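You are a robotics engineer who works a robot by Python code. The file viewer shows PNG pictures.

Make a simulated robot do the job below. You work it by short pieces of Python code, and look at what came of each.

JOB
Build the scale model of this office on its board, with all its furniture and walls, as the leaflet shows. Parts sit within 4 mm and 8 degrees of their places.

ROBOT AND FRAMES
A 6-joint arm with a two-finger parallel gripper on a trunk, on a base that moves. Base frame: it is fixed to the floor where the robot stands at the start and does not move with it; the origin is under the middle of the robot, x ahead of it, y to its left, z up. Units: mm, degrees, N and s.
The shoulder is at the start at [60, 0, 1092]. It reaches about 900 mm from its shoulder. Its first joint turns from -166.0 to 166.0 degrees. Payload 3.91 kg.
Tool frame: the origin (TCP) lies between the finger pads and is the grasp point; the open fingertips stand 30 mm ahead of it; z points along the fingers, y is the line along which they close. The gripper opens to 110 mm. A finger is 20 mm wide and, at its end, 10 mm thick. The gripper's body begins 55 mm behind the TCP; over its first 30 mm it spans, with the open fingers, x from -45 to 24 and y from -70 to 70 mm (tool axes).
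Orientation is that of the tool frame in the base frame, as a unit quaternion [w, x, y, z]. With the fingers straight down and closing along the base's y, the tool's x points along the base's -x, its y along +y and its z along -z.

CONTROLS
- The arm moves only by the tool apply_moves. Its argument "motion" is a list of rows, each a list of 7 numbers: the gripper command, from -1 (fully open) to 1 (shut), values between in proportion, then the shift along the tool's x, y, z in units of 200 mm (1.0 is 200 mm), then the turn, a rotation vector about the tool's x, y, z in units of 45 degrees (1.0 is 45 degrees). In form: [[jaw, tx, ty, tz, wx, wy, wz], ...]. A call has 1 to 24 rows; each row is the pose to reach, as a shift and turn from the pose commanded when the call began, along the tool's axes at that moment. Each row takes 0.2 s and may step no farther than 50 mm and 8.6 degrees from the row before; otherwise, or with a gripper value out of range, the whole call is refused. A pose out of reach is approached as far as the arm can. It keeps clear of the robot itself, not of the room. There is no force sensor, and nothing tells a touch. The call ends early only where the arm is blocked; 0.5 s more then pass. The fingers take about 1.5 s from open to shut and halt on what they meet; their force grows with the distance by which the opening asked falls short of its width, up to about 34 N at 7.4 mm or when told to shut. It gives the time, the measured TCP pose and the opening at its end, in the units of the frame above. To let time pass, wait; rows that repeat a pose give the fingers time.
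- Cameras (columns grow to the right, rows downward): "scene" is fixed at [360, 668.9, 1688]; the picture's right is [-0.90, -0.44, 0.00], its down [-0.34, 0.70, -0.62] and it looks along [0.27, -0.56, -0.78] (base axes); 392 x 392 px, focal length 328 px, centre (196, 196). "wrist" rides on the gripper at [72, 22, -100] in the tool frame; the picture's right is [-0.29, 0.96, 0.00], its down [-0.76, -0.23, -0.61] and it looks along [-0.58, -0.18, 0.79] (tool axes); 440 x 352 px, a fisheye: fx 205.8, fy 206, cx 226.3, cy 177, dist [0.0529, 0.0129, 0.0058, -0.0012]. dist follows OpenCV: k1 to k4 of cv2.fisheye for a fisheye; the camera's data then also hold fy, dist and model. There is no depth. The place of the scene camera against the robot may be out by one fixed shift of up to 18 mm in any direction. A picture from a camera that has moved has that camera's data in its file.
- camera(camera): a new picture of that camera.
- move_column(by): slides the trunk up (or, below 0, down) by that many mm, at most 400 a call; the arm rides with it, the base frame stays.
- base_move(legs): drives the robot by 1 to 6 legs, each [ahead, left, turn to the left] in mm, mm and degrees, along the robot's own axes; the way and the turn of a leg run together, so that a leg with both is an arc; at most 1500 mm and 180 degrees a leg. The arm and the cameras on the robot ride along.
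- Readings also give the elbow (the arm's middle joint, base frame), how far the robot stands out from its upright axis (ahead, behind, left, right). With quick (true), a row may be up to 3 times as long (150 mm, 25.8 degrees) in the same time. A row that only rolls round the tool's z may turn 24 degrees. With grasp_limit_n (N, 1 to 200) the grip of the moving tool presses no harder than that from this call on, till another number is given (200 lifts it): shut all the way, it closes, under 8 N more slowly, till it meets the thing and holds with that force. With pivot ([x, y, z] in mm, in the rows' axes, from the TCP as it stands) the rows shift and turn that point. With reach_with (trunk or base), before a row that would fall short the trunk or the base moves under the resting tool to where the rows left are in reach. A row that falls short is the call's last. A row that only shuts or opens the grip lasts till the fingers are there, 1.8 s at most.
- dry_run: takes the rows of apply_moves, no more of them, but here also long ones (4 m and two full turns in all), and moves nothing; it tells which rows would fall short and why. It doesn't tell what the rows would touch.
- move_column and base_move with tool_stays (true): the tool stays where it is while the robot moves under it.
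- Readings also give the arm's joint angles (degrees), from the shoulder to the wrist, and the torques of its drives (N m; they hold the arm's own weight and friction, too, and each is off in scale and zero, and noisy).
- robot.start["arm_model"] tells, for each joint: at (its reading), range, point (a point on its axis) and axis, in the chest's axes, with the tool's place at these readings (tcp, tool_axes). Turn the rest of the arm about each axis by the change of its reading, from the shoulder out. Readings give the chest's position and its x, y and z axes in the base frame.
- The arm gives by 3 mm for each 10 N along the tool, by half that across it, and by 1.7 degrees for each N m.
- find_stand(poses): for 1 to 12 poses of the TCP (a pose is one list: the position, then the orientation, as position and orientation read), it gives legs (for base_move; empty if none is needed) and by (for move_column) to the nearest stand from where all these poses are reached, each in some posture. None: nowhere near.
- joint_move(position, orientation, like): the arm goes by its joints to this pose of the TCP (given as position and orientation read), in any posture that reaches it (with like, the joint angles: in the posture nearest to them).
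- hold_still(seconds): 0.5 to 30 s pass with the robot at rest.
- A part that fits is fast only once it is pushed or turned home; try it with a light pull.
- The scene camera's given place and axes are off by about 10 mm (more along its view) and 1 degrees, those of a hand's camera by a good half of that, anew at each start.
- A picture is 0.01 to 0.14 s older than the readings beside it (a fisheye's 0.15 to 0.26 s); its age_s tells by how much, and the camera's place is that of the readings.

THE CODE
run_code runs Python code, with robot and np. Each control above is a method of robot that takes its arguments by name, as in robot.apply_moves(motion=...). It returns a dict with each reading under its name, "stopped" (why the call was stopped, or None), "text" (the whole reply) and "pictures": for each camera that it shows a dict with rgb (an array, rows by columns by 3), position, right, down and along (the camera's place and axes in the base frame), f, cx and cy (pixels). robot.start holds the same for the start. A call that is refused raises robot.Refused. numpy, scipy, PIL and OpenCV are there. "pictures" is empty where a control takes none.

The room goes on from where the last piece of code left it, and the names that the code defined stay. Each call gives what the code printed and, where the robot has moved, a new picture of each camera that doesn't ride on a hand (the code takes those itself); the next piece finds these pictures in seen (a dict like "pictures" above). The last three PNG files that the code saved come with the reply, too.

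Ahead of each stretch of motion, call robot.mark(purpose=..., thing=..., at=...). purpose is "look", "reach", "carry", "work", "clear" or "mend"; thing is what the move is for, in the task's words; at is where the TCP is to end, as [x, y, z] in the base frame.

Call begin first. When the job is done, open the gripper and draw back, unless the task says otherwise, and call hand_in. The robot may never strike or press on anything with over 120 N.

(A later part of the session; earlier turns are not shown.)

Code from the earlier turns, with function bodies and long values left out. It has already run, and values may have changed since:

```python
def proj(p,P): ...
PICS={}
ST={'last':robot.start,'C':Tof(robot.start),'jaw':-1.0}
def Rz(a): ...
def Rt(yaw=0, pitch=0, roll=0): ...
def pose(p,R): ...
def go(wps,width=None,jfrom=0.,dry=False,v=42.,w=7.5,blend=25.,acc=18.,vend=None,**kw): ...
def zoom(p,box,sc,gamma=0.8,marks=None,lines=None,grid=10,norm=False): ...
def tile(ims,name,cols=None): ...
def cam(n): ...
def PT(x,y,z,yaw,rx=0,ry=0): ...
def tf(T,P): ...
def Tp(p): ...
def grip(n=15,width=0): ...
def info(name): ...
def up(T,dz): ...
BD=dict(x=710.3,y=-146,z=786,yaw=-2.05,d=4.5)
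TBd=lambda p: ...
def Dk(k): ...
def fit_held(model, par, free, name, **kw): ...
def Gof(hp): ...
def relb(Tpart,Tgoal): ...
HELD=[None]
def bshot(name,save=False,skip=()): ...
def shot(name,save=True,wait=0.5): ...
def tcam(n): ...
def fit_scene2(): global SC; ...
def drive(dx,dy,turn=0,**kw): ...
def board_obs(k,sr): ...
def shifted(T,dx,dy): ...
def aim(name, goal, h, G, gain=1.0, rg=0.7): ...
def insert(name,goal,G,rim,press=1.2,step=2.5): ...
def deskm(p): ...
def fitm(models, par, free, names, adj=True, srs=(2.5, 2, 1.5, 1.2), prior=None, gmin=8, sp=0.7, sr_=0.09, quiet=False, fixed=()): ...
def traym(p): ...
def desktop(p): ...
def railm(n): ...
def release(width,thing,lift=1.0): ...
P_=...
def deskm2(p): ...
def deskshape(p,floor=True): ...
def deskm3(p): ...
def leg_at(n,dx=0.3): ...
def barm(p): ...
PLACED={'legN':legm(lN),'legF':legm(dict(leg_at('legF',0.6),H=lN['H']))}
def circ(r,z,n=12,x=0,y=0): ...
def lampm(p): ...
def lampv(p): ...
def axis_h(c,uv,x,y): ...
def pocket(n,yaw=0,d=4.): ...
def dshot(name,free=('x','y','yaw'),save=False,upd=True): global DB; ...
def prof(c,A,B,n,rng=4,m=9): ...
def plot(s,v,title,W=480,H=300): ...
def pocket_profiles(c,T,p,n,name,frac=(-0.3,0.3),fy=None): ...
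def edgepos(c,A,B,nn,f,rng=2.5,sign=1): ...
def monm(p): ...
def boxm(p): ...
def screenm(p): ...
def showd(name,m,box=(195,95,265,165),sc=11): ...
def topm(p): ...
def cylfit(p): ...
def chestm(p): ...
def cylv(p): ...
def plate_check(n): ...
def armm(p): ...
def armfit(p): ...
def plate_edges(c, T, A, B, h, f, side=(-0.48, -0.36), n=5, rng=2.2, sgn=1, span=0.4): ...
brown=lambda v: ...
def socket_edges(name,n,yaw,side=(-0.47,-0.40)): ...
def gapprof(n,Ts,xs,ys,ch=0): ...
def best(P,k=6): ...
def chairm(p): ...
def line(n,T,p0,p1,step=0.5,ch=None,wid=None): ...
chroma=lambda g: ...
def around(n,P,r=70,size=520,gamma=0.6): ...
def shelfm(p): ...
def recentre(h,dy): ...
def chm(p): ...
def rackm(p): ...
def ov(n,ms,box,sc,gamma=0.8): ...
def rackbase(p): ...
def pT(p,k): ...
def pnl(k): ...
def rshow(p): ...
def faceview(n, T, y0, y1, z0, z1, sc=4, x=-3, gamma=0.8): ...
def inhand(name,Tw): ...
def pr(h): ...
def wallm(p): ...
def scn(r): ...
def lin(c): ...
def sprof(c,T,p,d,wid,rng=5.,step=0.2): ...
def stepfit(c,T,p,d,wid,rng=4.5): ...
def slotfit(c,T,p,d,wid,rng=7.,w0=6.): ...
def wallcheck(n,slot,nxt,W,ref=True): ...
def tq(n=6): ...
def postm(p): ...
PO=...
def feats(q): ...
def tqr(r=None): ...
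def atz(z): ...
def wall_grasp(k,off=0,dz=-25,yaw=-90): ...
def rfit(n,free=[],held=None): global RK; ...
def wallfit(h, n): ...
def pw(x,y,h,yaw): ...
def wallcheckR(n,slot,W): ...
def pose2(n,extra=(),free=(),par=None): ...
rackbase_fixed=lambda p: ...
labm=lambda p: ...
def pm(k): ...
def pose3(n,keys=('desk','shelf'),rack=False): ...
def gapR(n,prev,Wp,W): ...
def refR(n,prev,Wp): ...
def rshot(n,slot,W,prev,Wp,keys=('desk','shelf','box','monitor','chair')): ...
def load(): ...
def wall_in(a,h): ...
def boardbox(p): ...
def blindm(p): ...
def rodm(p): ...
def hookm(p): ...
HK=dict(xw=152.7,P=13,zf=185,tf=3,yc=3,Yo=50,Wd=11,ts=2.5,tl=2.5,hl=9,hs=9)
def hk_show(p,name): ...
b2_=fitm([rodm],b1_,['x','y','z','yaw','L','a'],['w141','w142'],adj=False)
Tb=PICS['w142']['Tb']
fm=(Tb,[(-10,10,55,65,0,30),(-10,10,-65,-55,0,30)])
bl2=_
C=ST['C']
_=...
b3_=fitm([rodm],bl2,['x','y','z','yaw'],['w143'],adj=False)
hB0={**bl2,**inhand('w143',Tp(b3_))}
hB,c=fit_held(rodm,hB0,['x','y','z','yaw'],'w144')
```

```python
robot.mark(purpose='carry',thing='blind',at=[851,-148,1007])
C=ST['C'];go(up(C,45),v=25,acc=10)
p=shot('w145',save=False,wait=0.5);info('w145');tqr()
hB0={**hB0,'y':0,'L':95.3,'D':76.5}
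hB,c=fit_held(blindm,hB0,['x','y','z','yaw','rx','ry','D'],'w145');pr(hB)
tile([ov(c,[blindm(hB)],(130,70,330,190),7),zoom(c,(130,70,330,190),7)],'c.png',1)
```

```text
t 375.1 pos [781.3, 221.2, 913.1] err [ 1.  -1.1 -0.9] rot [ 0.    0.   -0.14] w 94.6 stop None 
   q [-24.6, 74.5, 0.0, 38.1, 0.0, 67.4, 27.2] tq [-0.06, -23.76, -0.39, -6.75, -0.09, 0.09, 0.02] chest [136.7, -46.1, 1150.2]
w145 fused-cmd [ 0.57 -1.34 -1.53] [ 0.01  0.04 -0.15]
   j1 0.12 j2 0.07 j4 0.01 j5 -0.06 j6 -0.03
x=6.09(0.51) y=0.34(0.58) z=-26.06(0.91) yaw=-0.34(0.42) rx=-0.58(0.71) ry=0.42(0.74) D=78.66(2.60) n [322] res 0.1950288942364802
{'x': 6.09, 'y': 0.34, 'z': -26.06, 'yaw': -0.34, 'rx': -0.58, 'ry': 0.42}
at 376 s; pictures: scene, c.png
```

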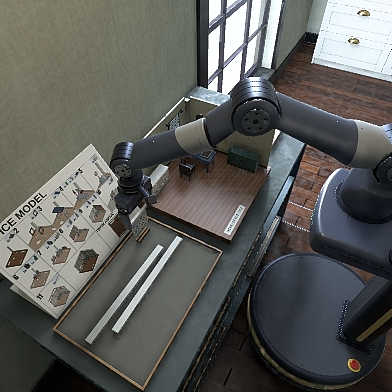

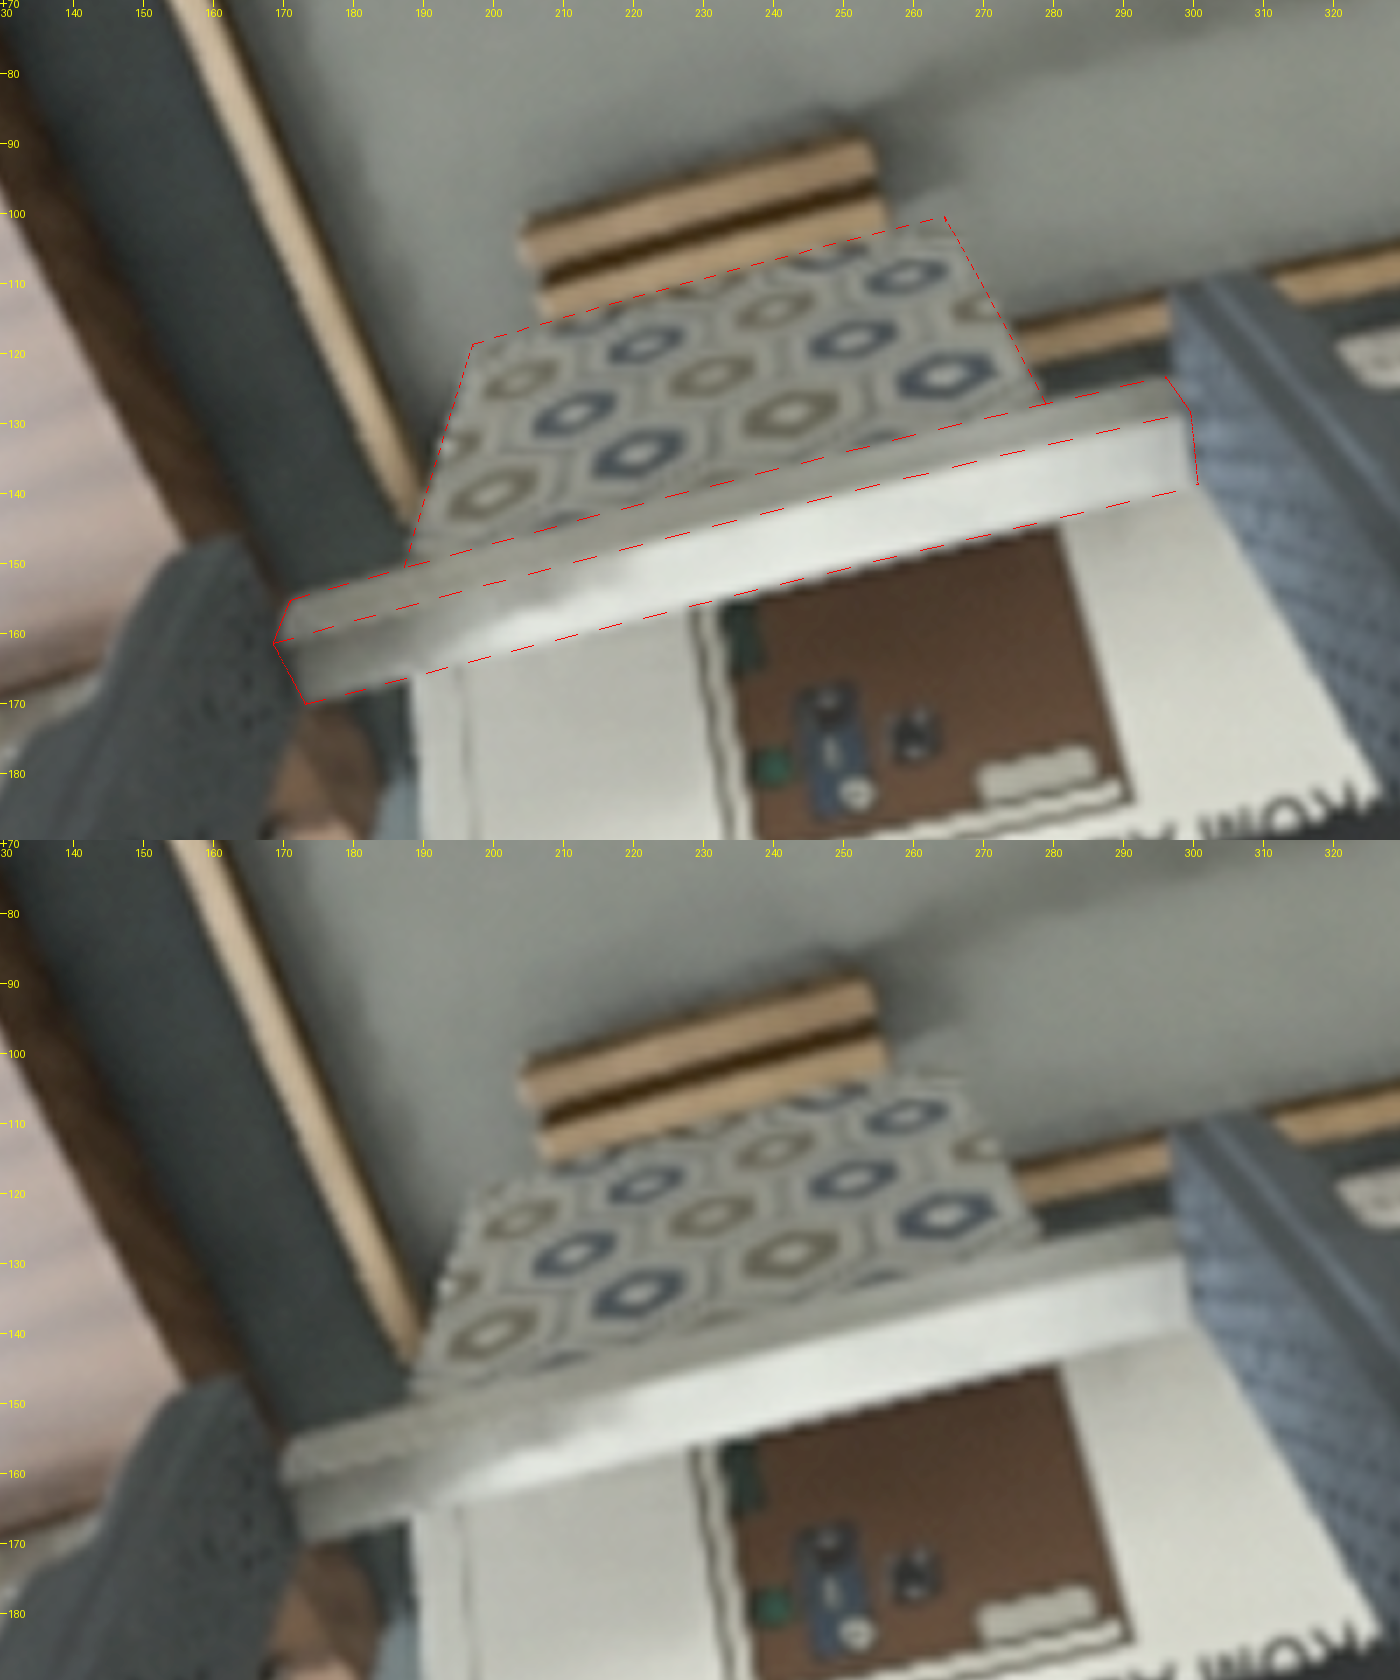

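```python
C=ST['C']
HELD[0]=(Gof(hB),blindm(hB)[1])
go([pose([785,170,985],Rt(-2.4)),pose([795,20,1030],Rt(-2.1)),pose([808,-146,1031],Rt(-1.9))],v=36,acc=12)
p=bshot('w146',save=True,skip=('legN','legF'));tqr()
```

```text
t 379.2 pos [809.1, -146.4, 1031.3] err [ 1.1 -0.4  0.3] rot [ 0.11 -0.   -0.16] w 94.6 stop None 
   q [9.4, 60.6, 0.0, 44.8, 0.1, 74.6, -7.2] tq [-0.16, -22.95, -0.25, -6.68, -0.07, -0.09, 0.0] chest [138.1, -47.5, 1150.3]
w146 fused-cmd [ 0.88 -0.12 -0.11] [ 0.15  0.05 -0.19]
  board says [ 0.24 -0.31 -0.11 -0.03 -0.01  0.01]
   j1 0.26 j2 0.32 j4 0.06 j5 -0.06 j6 0.00
at 380 s; pictures: scene, w146.png
```

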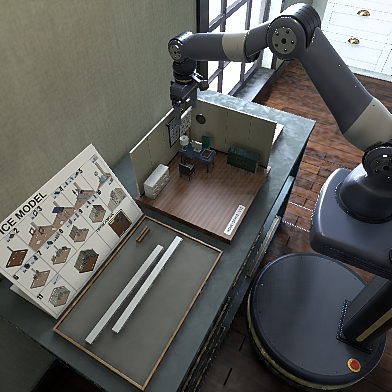

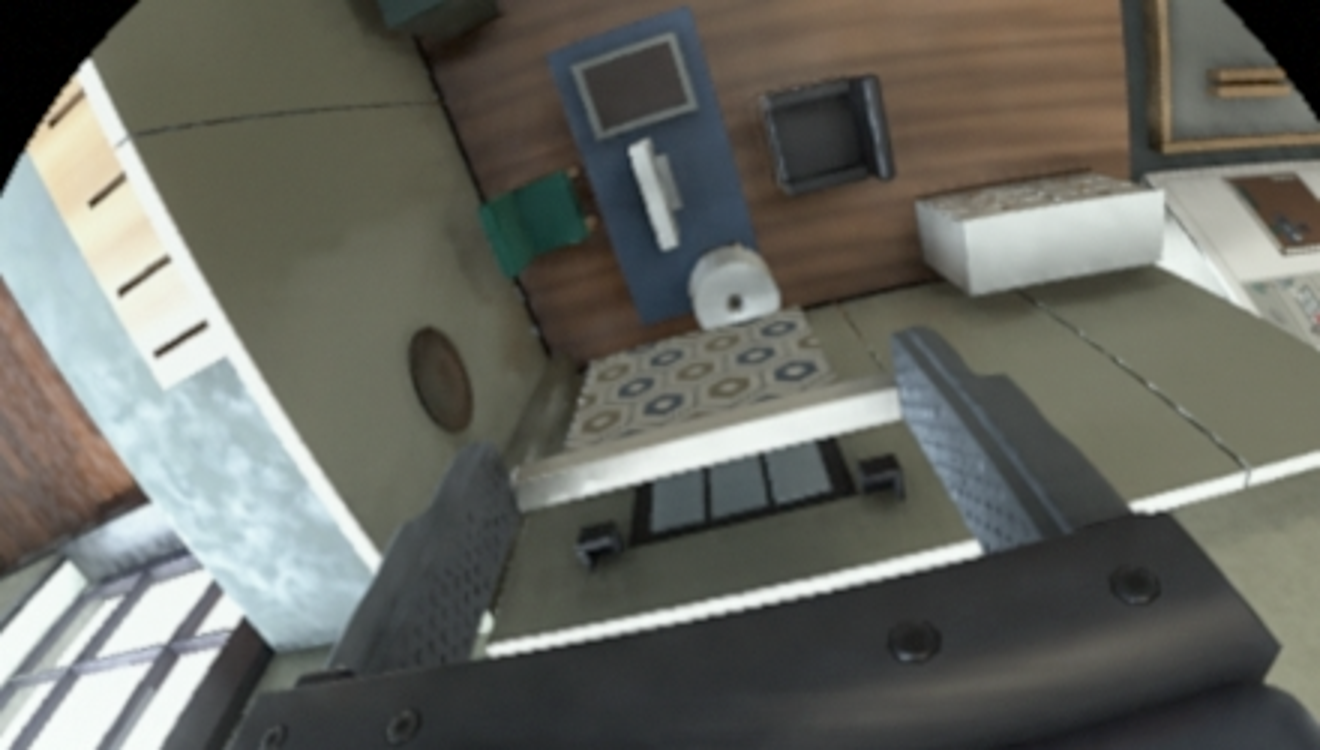

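```python
pose3('w146',keys=('desk','chest','b1','b2','r1'))
def hk2(p,n,name,g=2.0):
    c=dict(cam(n));c['rgb']=np.clip(c['rgb'].astype(float)*g,0,255).astype(np.uint8);ims=[]
    for wr in (0,1):
      for s in(-1,1):
        uv=proj(c,tf(TBd(BD),np.array([[147,p['yc']+s*44,p['zf']+2]])))[0].astype(int);box=(uv[0]-18,uv[1]-16,uv[0]+18,uv[1]+16)
        ims.append(ov(c,[hookm(p)] if wr else [],box,20,0.9))
    tile(ims,name,2)
hk2(HK,'w146','d.png')
```

```text
res 0.35
   w146 577 [-0.48 -0.79 -0.32  0.02 -0.08 -0.02]
at 380 s; pictures: d.png
```

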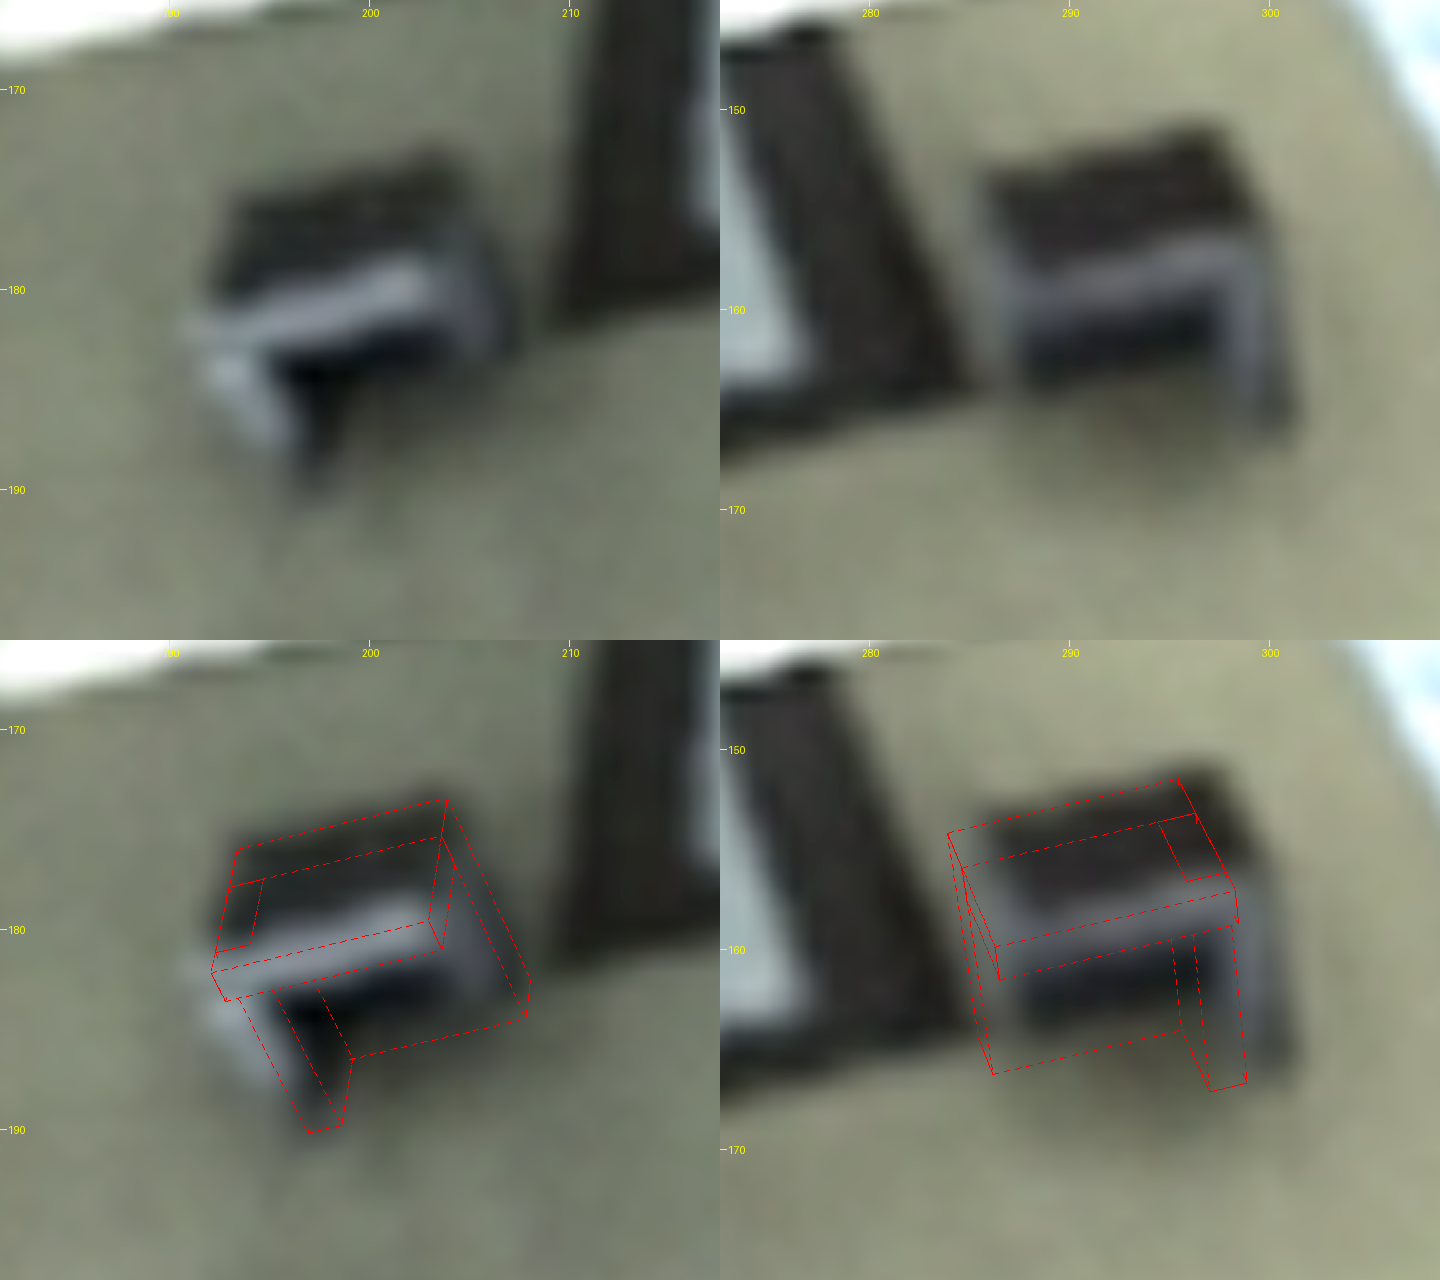

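```python
def hookm2(p):
    x1=p['xw'];x0=x1-p['P'];z0=p['zf']-p['tf'];zf=p['zf'];zt=p['zt'];B=[];E=[]
    for s in(-1,1):
        yo=p['yc']+s*p['Yo'];yi=yo-s*p['Wd'];ys=yo-s*p['ts'];xl=x0+p['tl']
        B+=[(x0,x1,min(yo,yi),max(yo,yi),z0,zf),(x0,xl,min(yo,yi),max(yo,yi),zf,zt),(x0,x1,min(yo,ys),max(yo,ys),zf,zt)]
        pts=[(x0,yi),(x0,yo),(x1,yo),(x1,ys),(xl,ys),(xl,yi)]
        for a,b in zip(pts,pts[1:]+pts[:1]): E.append([[*a,zt],[*b,zt]])
        E+=[[[x0,yi,z0],[x0,yo,z0]],[[x0,yi,z0],[x0,yi,zt]],[[x0,yo,z0],[x0,yo,zt]],[[x0,yi,z0],[x1,yi,z0]],[[x0,yo,z0],[x1,yo,z0]],[[xl,yi,zf],[x1,yi,zf]],[[x1,yi,zf],[x1,ys,zf]],[[xl,ys,zf],[x1,ys,zf]]]
    return TBd(BD),B,np.array(E,float)
print(PLACED['b1'][1],relb(PLACED['b1'][0],TBd(BD)))
H2=dict(xw=152.7,P=12,zf=183.7,tf=2,zt=190.3,yc=3.2,Yo=51,Wd=11,ts=2,tl=2)
b1m=lambda p:PLACED['b1']
for n in('w124','w125','w126','w102','w146'): print(n,Dk(n),list(PICS[n].get('placed',{}).keys())[-4:])
```

```text
[(-76.4, 76.4, -2.9, 2.9, 0, 214.9)] [155.65  -3.9    0.     0.     0.   -90.  ]
w124 [ 1.92 -0.72  0.83  0.12  0.26 -0.21] ['chest', 'b1', 'b2', 'b3']
w125 [ 2.79 -1.34  0.9   0.19  0.28 -0.22] ['chest', 'b1', 'b2', 'b3']
w126 [ 2.18 -0.58  0.17  0.11  0.28 -0.25] ['chest', 'b1', 'b2', 'b3']
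w102 [ 0.99 -0.71  0.96 -0.1   0.01 -0.07] ['arm', 'chair', 'shelf', 'chest']
w146 [-0.48 -0.79 -0.32  0.02 -0.08 -0.02] ['b3', 'r1', 'r2', 'r3']
at 380 s; pictures: none, as the robot has not moved
```

```python
hookm=hookm2
def hcam(n,g=2.2):
    c=dict(cam(n));c['rgb']=np.clip(c['rgb'].astype(float)*g,0,255).astype(np.uint8);return c
def hk3(p,ns,name,wr=True):
    ims=[]
    for s in(-1,1):
      for n in ns:
        c=hcam(n);uv=proj(c,tf(TBd(BD),np.array([[147,p['yc']+s*45,p['zf']+3]])))[0].astype(int);box=(uv[0]-17,uv[1]-16,uv[0]+17,uv[1]+16)
        ims.append(ov(c,[hookm2(p)] if wr else [],box,16,0.9))
    tile(ims,name,len(ns))
sv={n:(PICS[n]['Tb'].copy(),PICS[n]['placed']) for n in('w124','w125','w126','w146')}
for n in sv: PICS[n]['placed']={}
H3=fitm([hookm2],H2,['xw','P','zf','tf','zt','yc','Yo','Wd','ts','tl'],['w124','w125','w126','w146'],adj=True,srs=(1.5,1.2,1,1),gmin=3,sp=0.3,sr_=0.05,prior=dict(xw=0.3,tf=0.5,ts=0.5,tl=0.5))
hk3(H3,['w124','w126','w146'],'c.png')
for n in sv: PICS[n]['Tb'],PICS[n]['placed']=sv[n]
```

```text
xw=151.99(0.16) P=12.84(0.11) zf=184.03(0.36) tf=1.70(0.19) zt=191.13(0.33) yc=3.97(0.25) Yo=50.97(0.13) Wd=12.23(0.12) ts=1.48(0.09) tl=2.15(0.11) res 0.46
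   w124 56 [ 0.12  0.1   0.11  0.01 -0.01  0.  ]
   w125 59 [ 0.97  0.07  0.39  0.04 -0.03 -0.03]
   w126 70 [ 0.52  0.4   0.12 -0.   -0.   -0.  ]
   w146 43 [-0.9  -0.59 -0.63 -0.01  0.04 -0.02]
at 380 s; pictures: c.png
```

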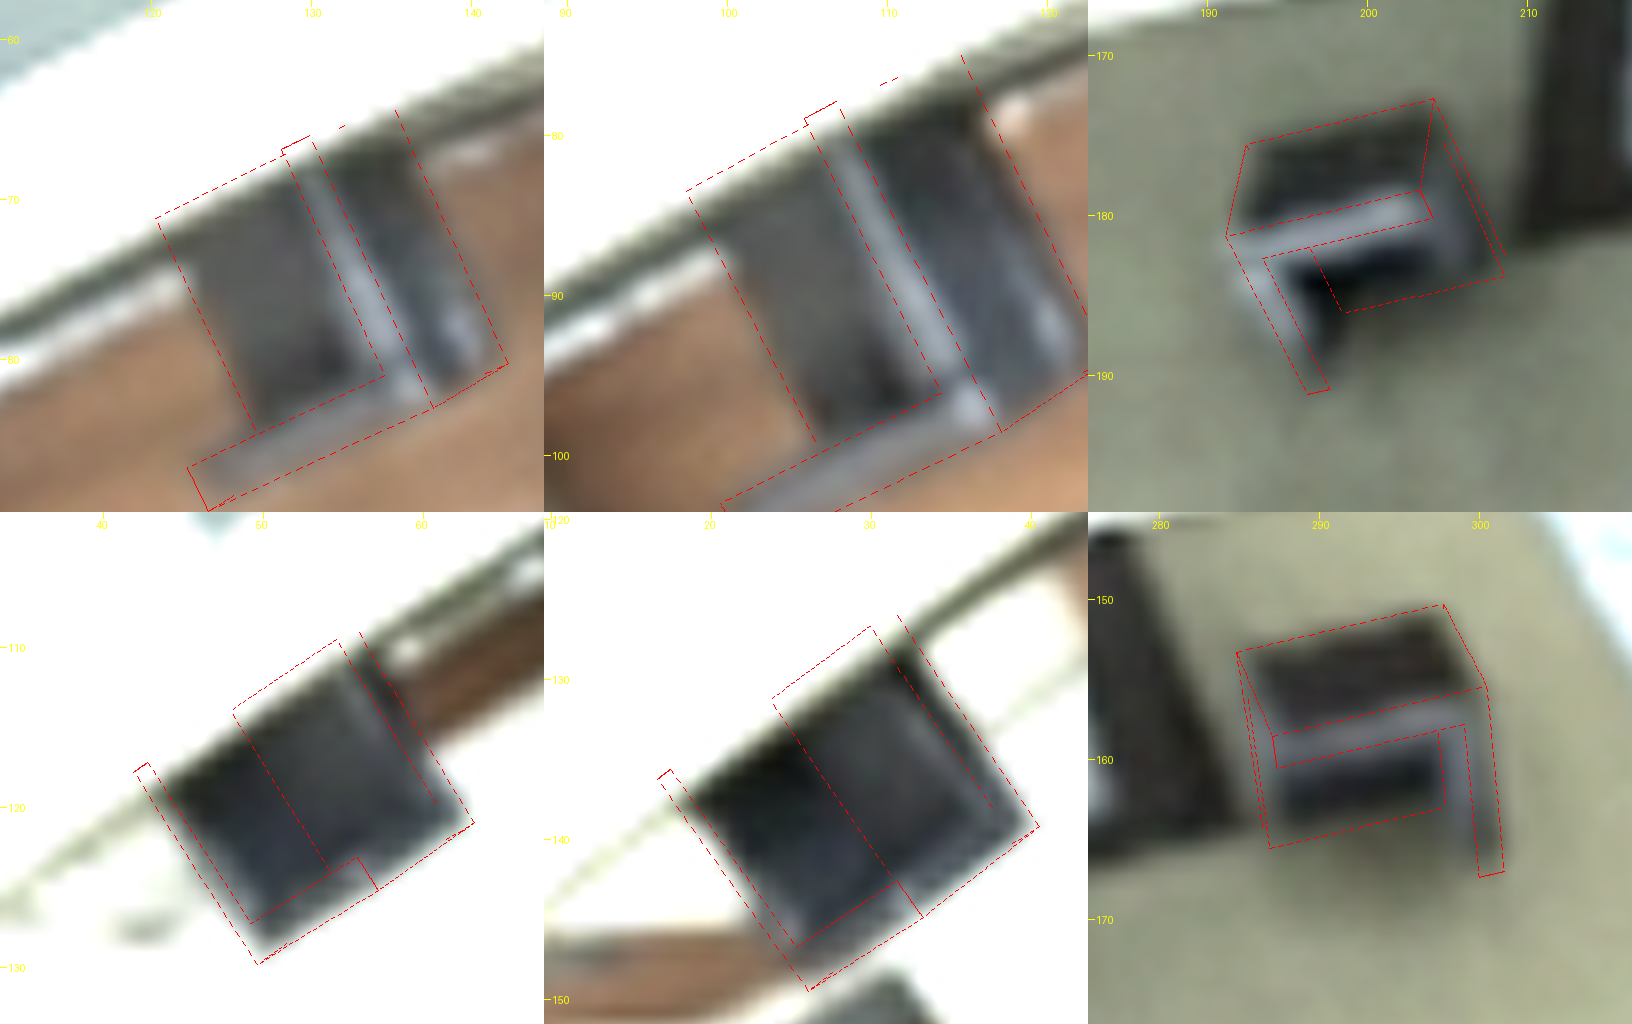

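```python
for n in sv: PICS[n]['placed']={}
H3=fitm([hookm2],H2,['xw','P','zf','tf','zt','yc','Yo','Wd','ts','tl'],['w124','w125','w126','w146'],adj=False,srs=(1.5,1.2,1,1),gmin=3,prior=dict(xw=0.3,tf=0.5,ts=0.5,tl=0.5))
hk3(H3,['w124','w126','w146'],'d.png')
for n in sv: PICS[n]['Tb'],PICS[n]['placed']=sv[n]
```

```text
xw=153.73(0.08) P=12.73(0.11) zf=182.62(0.20) tf=1.60(0.22) zt=189.96(0.12) yc=4.12(0.10) Yo=51.54(0.08) Wd=12.34(0.14) ts=1.24(0.10) tl=2.06(0.12) res 0.69
   w124 48 
   w125 63 
   w126 65 
   w146 46 
at 380 s; pictures: d.png
```

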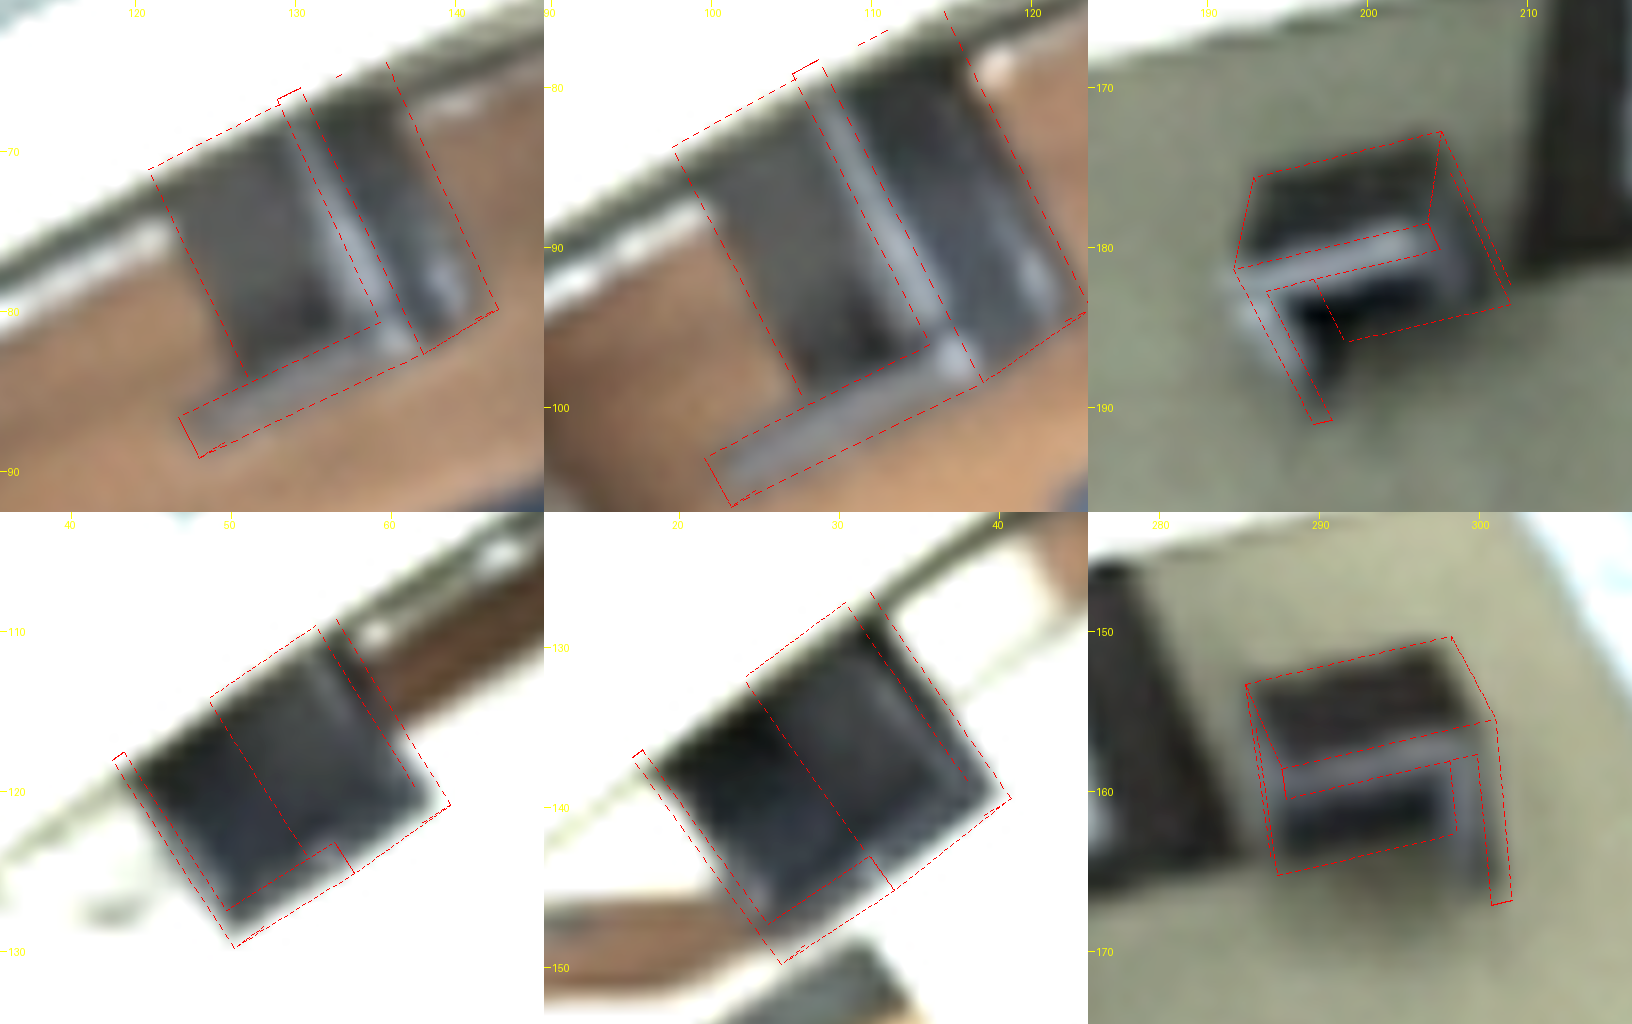

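```python
TB=TBd(BD)
def hprof(n,zt=190.,xs=144.5):
    print('stop R');line(n,TB,[xs,-52,zt],[xs,-41,zt],0.5,wid=[1,0,0])
    print('stop L');line(n,TB,[xs,48,zt],[xs,59,zt],0.5,wid=[1,0,0])
    print('lip R');line(n,TB,[138,-41,zt],[147,-41,zt],0.5,wid=[0,2.5,0])
    print('lip L');line(n,TB,[138,48.5,zt],[147,48.5,zt],0.5,wid=[0,2.5,0])
    c=cam(n)
    print('wall top front',[round(152.75+stepfit(c,TB,[152.75,y,214.9],[1,0,0],[0,6,0],3),2) for y in(-45,-20,5,30)])
    print('wall top back',[round(158.5+stepfit(c,TB,[158.5,y,214.9],[1,0,0],[0,6,0],3),2) for y in(-45,-20,5,30)])
hprof('w146')
hB2,c=fit_held(blindm,hB,['x','y','z','yaw','rx','ry'],'w146');pr(hB2)
print(relb(PICS['w146']['Tb']@Gof(hB2),TB))
```

```text
stop R
-52.0:55 -51.5:54 -51.0:54 -50.5:54 -50.0:53 -49.5:55 -49.0:58 -48.5:64 -48.0:70 -47.5:72 -47.0:70 -46.5:63 -46.0:52 -45.5:38 -45.0:28 -44.5:22 -44.0:21 -43.5:22 -43.0:23 -42.5:25 -42.0:25 -41.5:26 -41.0:24
stop L
48.0:20 48.5:20 49.0:19 49.5:19 50.0:19 50.5:19 51.0:21 51.5:24 52.0:31 52.5:38 53.0:45 53.5:48 54.0:46 54.5:47 55.0:51 55.5:58 56.0:63 56.5:66 57.0:66 57.5:66 58.0:68 58.5:69 59.0:70
lip R
138.0:16 138.5:16 139.0:17 139.5:21 140.0:28 140.5:38 141.0:50 141.5:59 142.0:65 142.5:65 143.0:58 143.5:46 144.0:32 144.5:20 145.0:11 145.5:7 146.0:6 146.5:8 147.0:11
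lip L
138.0:18 138.5:17 139.0:17 139.5:18 140.0:22 140.5:29 141.0:38 141.5:44 142.0:46 142.5:44 143.0:38 143.5:31 144.0:24 144.5:18 145.0:14 145.5:12 146.0:12 146.5:13 147.0:17
wall top front [np.float64(152.75), np.float64(152.88), np.float64(152.88), np.float64(152.77)]
wall top back [np.float64(157.31), np.float64(157.61), np.float64(157.72), np.float64(157.83)]
x=5.15(0.46) y=0.44(0.68) z=-24.35(0.83) yaw=-0.45(0.41) rx=-0.68(0.72) ry=-0.82(0.21) n [326] res 0.1139911787492654
{'x': 5.15, 'y': 0.44, 'z': -24.35, 'yaw': -0.45, 'rx': -0.68, 'ry': -0.82}
[103.24   2.95 218.02  -0.51  -0.85  -0.59]
at 380 s; pictures: none, as the robot has not moved
```

```python
hB2,c=fit_held(blindm,{**hB,'z':-25.8,'rx':-0.15,'yaw':-0.1},['x','y','ry'],'w146');pr(hB2)
hB={**hB2,'y':0.1};G=Gof(hB);HELD[0]=(G,blindm(hB)[1])
goalB=TB@PT(147.7,3.1,192.0,0)
Cn=aim('w146',TB@PT(144.8,3.1,192.0,0),14,G,1.0,0.5)
print(Cn[:3,3],relb(Cn,ST['C']))
go(Cn,v=25,acc=10)
p=bshot('w147',save=True,skip=('legN','legF'));tqr()
pose3('w147',keys=('desk','chest','b1','b2','r1'))
hprof('w147');print(relb(PICS['w147']['Tb']@G,TB))
```

```text
x=5.96(0.06) y=-0.29(0.27) ry=-0.54(0.16) n [322] res 0.17046729896305504
{'x': 5.96, 'y': -0.29, 'z': -25.8, 'yaw': -0.1, 'rx': -0.15, 'ry': -0.54}
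[ 848.87 -146.92 1020.46] [ 40.88   0.48 -10.54  -0.01   0.28   0.12]
t 380.9 pos [848.3, -146.9, 1019.4] err [-0.57  0.02 -1.06] rot [ 0.11 -0.29 -0.28] w 94.6 stop None 
   q [8.8, 69.5, 0.0, 29.4, 0.1, 81.2, -6.6] tq [0.13, -24.77, -0.33, -7.19, -0.07, -0.08, -0.03] chest [138.2, -47.5, 1150.3]
w147 fused-cmd [-0.28  0.21 -1.44] [ 0.17 -0.3  -0.33]
  board says [-0.   -0.04 -0.03 -0.    0.    0.  ]
   j1 0.30 j2 0.18 j4 0.11 j5 -0.06 j6 -0.03
 res 0.38
   w147 843 [ 0.18  0.02 -0.03 -0.07  0.04 -0.05]
stop R
-52.0:42 -51.5:41 -51.0:40 -50.5:40 -50.0:41 -49.5:45 -49.0:56 -48.5:76 -48.0:94 -47.5:107 -47.0:111 -46.5:110 -46.0:108 -45.5:104 -45.0:101 -44.5:100 -44.0:100 -43.5:101 -43.0:102 -42.5:103 -42.0:103 -41.5:103 -41.0:105
stop L
48.0:92 48.5:92 49.0:92 49.5:90 50.0:87 50.5:84 51.0:82 51.5:83 52.0:84 52.5:80 53.0:68 53.5:52 54.0:45 54.5:54 55.0:74 55.5:87 56.0:93 56.5:94 57.0:93 57.5:92 58.0:93 58.5:95 59.0:96
lip R
138.0:30 138.5:28 139.0:27 139.5:27 140.0:30 140.5:36 141.0:45 141.5:52 142.0:57 142.5:65 143.0:79 143.5:94 144.0:104 144.5:109 145.0:110 145.5:109 146.0:108 146.5:110 147.0:115
lip L
138.0:23 138.5:25 139.0:26 139.5:26 140.0:25 140.5:24 141.0:21 141.5:16 142.0:14 142.5:22 143.0:41 143.5:66 144.0:87 144.5:99 145.0:101 145.5:100 146.0:99 146.5:98 147.0:99
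wall top front [np.float64(152.9), np.float64(152.71), np.float64(152.64), np.float64(152.61)]
wall top back [np.float64(158.64), np.float64(158.55), np.float64(158.5), np.float64(158.51)]
[144.35   4.18 204.99  -0.05  -0.5   -0.29]
at 381 s; pictures: scene, w147.png
```

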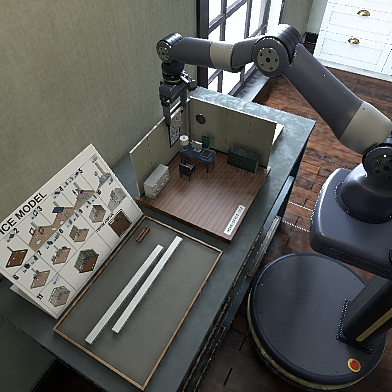

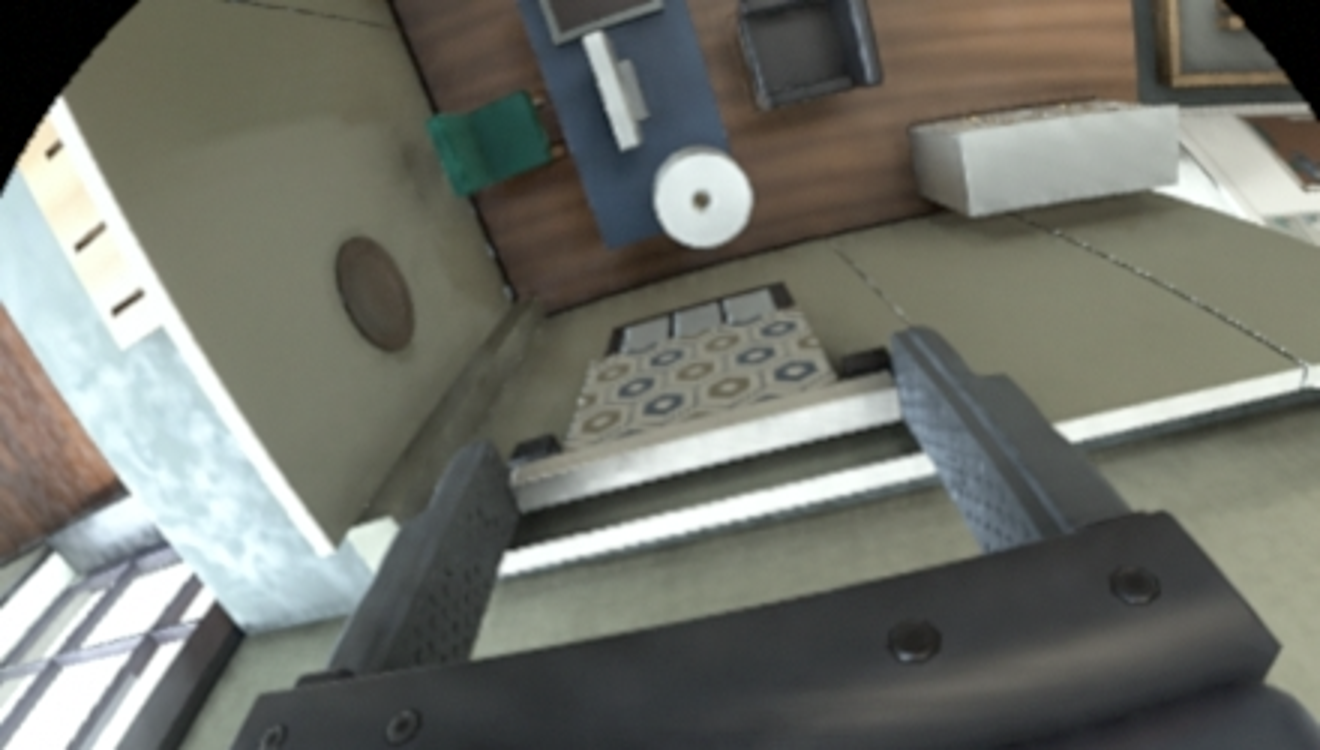

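```python
H4=dict(xw=152.7,P=11.7,zf=183.5,tf=2,zt=190,yc=3.1,Yo=51.4,Wd=12,ts=2,tl=2)
hk2(H4,'w147','c.png',1.8)
c=cam('w147')
for z in(184,186,188):
    print(z,'inner edges',round(-36.3+stepfit(c,TB,[141,-36.3,z],[0,1,0],[0,0,1],3),2),round(42.5+stepfit(c,TB,[141,42.5,z],[0,1,0],[0,0,1],3),2))
c=cam('w146')
for z in(184,186,188):
    print(z,'w146 edges',[round(y+stepfit(c,TB,[141,y,z],[0,1,0],[0,0,1],3),2) for y in(-48.3,-36.3,42.5,54.5)])
```

```text
184 inner edges -34.2 40.4
186 inner edges -34.2 40.4
188 inner edges -36.35 40.4
184 w146 edges [np.float64(-47.48), np.float64(-34.31), np.float64(43.19), np.float64(55.13)]
186 w146 edges [np.float64(-47.7), np.float64(-34.2), np.float64(43.29), np.float64(55.1)]
188 w146 edges [np.float64(-47.36), np.float64(-37.17), np.float64(43.52), np.float64(55.08)]
at 381 s; pictures: c.png
```

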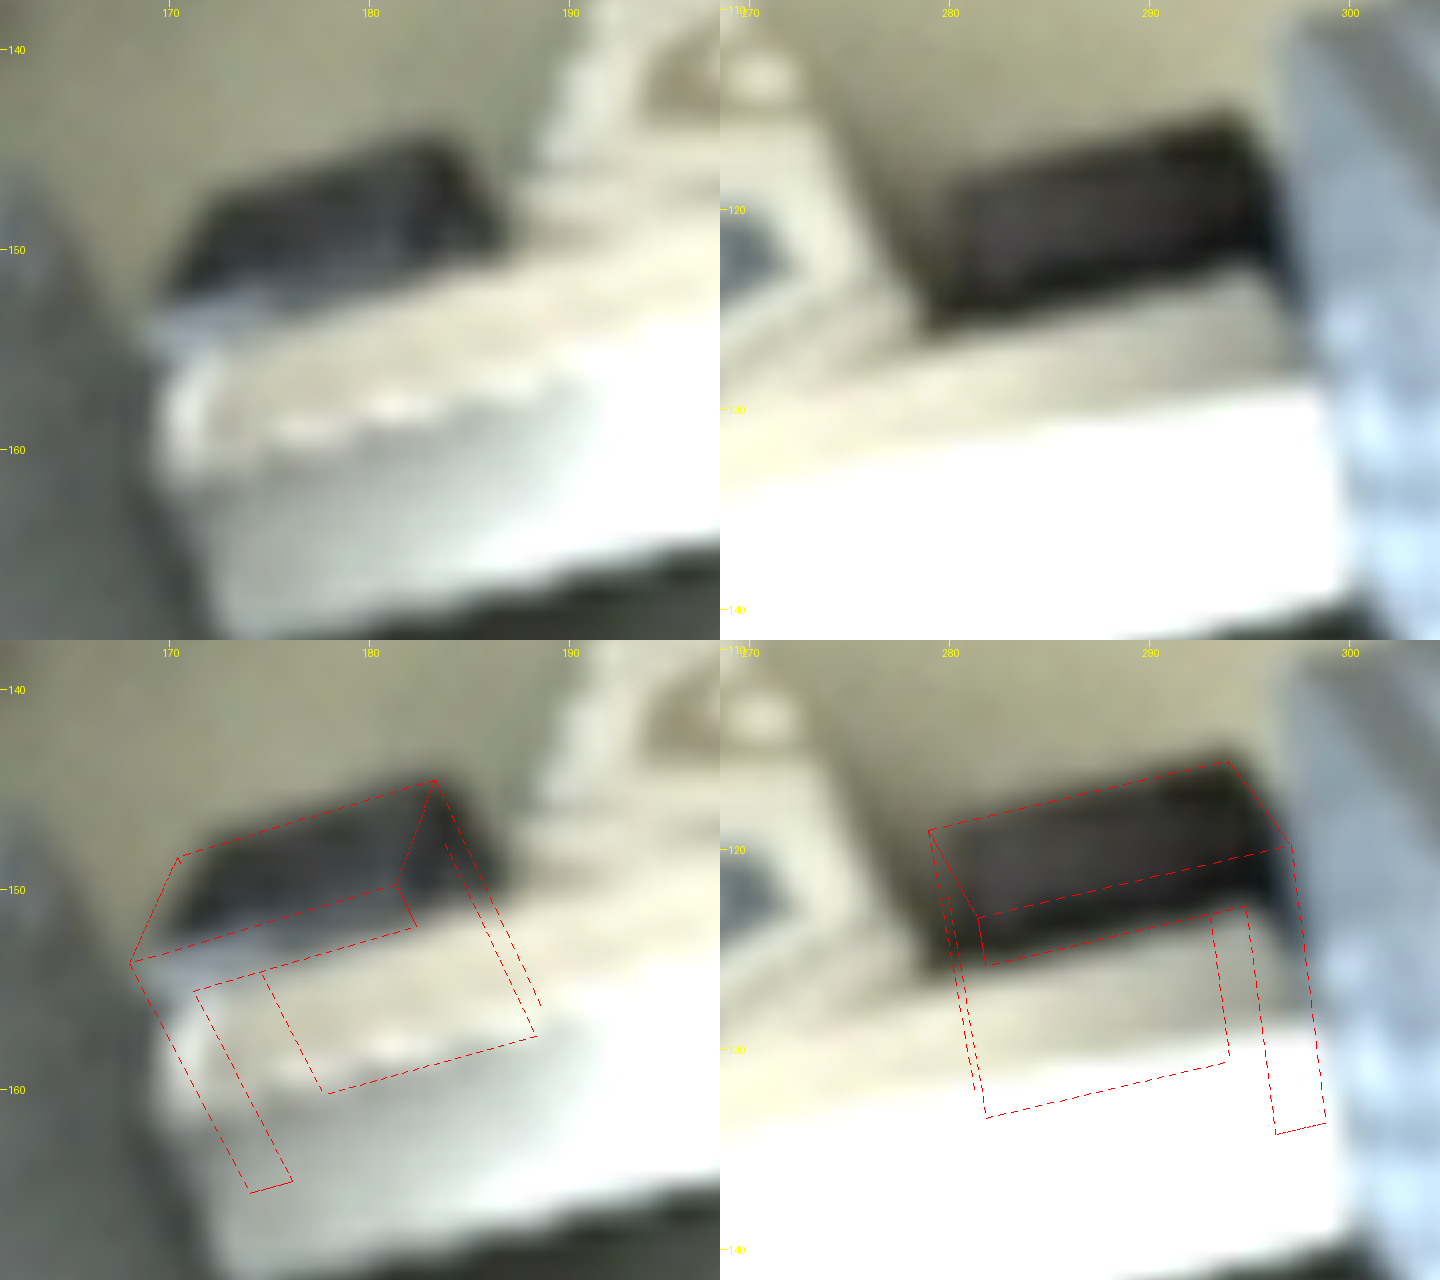

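```python
H4.update(yc=3.6,Yo=51.2)
goalB=TB@PT(147.6,3.5,192.0,0)
Cn=aim('w147',goalB,8.8,G,0.9,0.6);print(relb(Cn,ST['C']))
go(Cn,v=15,acc=8)
p=bshot('w148',save=False,skip=('legN','legF'));tqr()
pose3('w148',keys=('desk','chest','b1','b2','r1'))
hprof('w148');print(relb(PICS['w148']['Tb']@G,TB))
hk2(H4,'w148','d.png',1.8)
```

```text
[ 3.05 -0.64 -4.15  0.03  0.3   0.17]
t 381.9 pos [852.7, -147.2, 1015.7] err [ 0.81  0.47 -0.61] rot [-0.03  0.1   0.  ] w 94.6 stop None 
   q [8.6, 71.3, 0.0, 26.1, -0.2, 83.2, -6.9] tq [-0.06, -25.09, -0.27, -7.05, -0.09, -0.07, 0.0] chest [138.3, -47.5, 1150.3]
w148 fused-cmd [ 1.3   0.77 -0.04] [-0.08 -0.04 -0.01]
  board says [-0.01 -0.16 -0.12 -0.02 -0.    0.  ]
   j1 0.18 j2 0.00 j4 -0.01 j5 -0.08 j6 0.01
 res 0.36
   w148 797 [-0.97 -0.76 -0.3   0.04 -0.09 -0.41]
stop R
-52.0:48 -51.5:45 -51.0:42 -50.5:41 -50.0:40 -49.5:41 -49.0:45 -48.5:52 -48.0:57 -47.5:58 -47.0:55 -46.5:49 -46.0:45 -45.5:43 -45.0:42 -44.5:38 -44.0:37 -43.5:40 -43.0:44 -42.5:44 -42.0:44 -41.5:43 -41.0:41
stop L
48.0:33 48.5:30 49.0:29 49.5:30 50.0:32 50.5:34 51.0:34 51.5:32 52.0:34 52.5:41 53.0:55 53.5:69 54.0:74 54.5:76 55.0:76 55.5:78 56.0:80 56.5:82 57.0:84 57.5:86 58.0:86 58.5:83 59.0:76
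lip R
138.0:23 138.5:22 139.0:23 139.5:24 140.0:26 140.5:29 141.0:33 141.5:37 142.0:37 142.5:33 143.0:26 143.5:22 144.0:25 144.5:38 145.0:55 145.5:70 146.0:80 146.5:85 147.0:86
lip L
138.0:34 138.5:23 139.0:23 139.5:24 140.0:25 140.5:26 141.0:27 141.5:29 142.0:29 142.5:26 143.0:22 143.5:17 144.0:17 144.5:27 145.0:46 145.5:65 146.0:75 146.5:77 147.0:78
wall top front [np.float64(152.92), np.float64(152.79), np.float64(152.96), np.float64(153.2)]
wall top back [np.float64(158.59), np.float64(158.65), np.float64(158.83), np.float64(159.02)]
[147.65   3.3  201.92  -0.16  -0.08  -0.16]
at 382 s; pictures: scene, d.png
```

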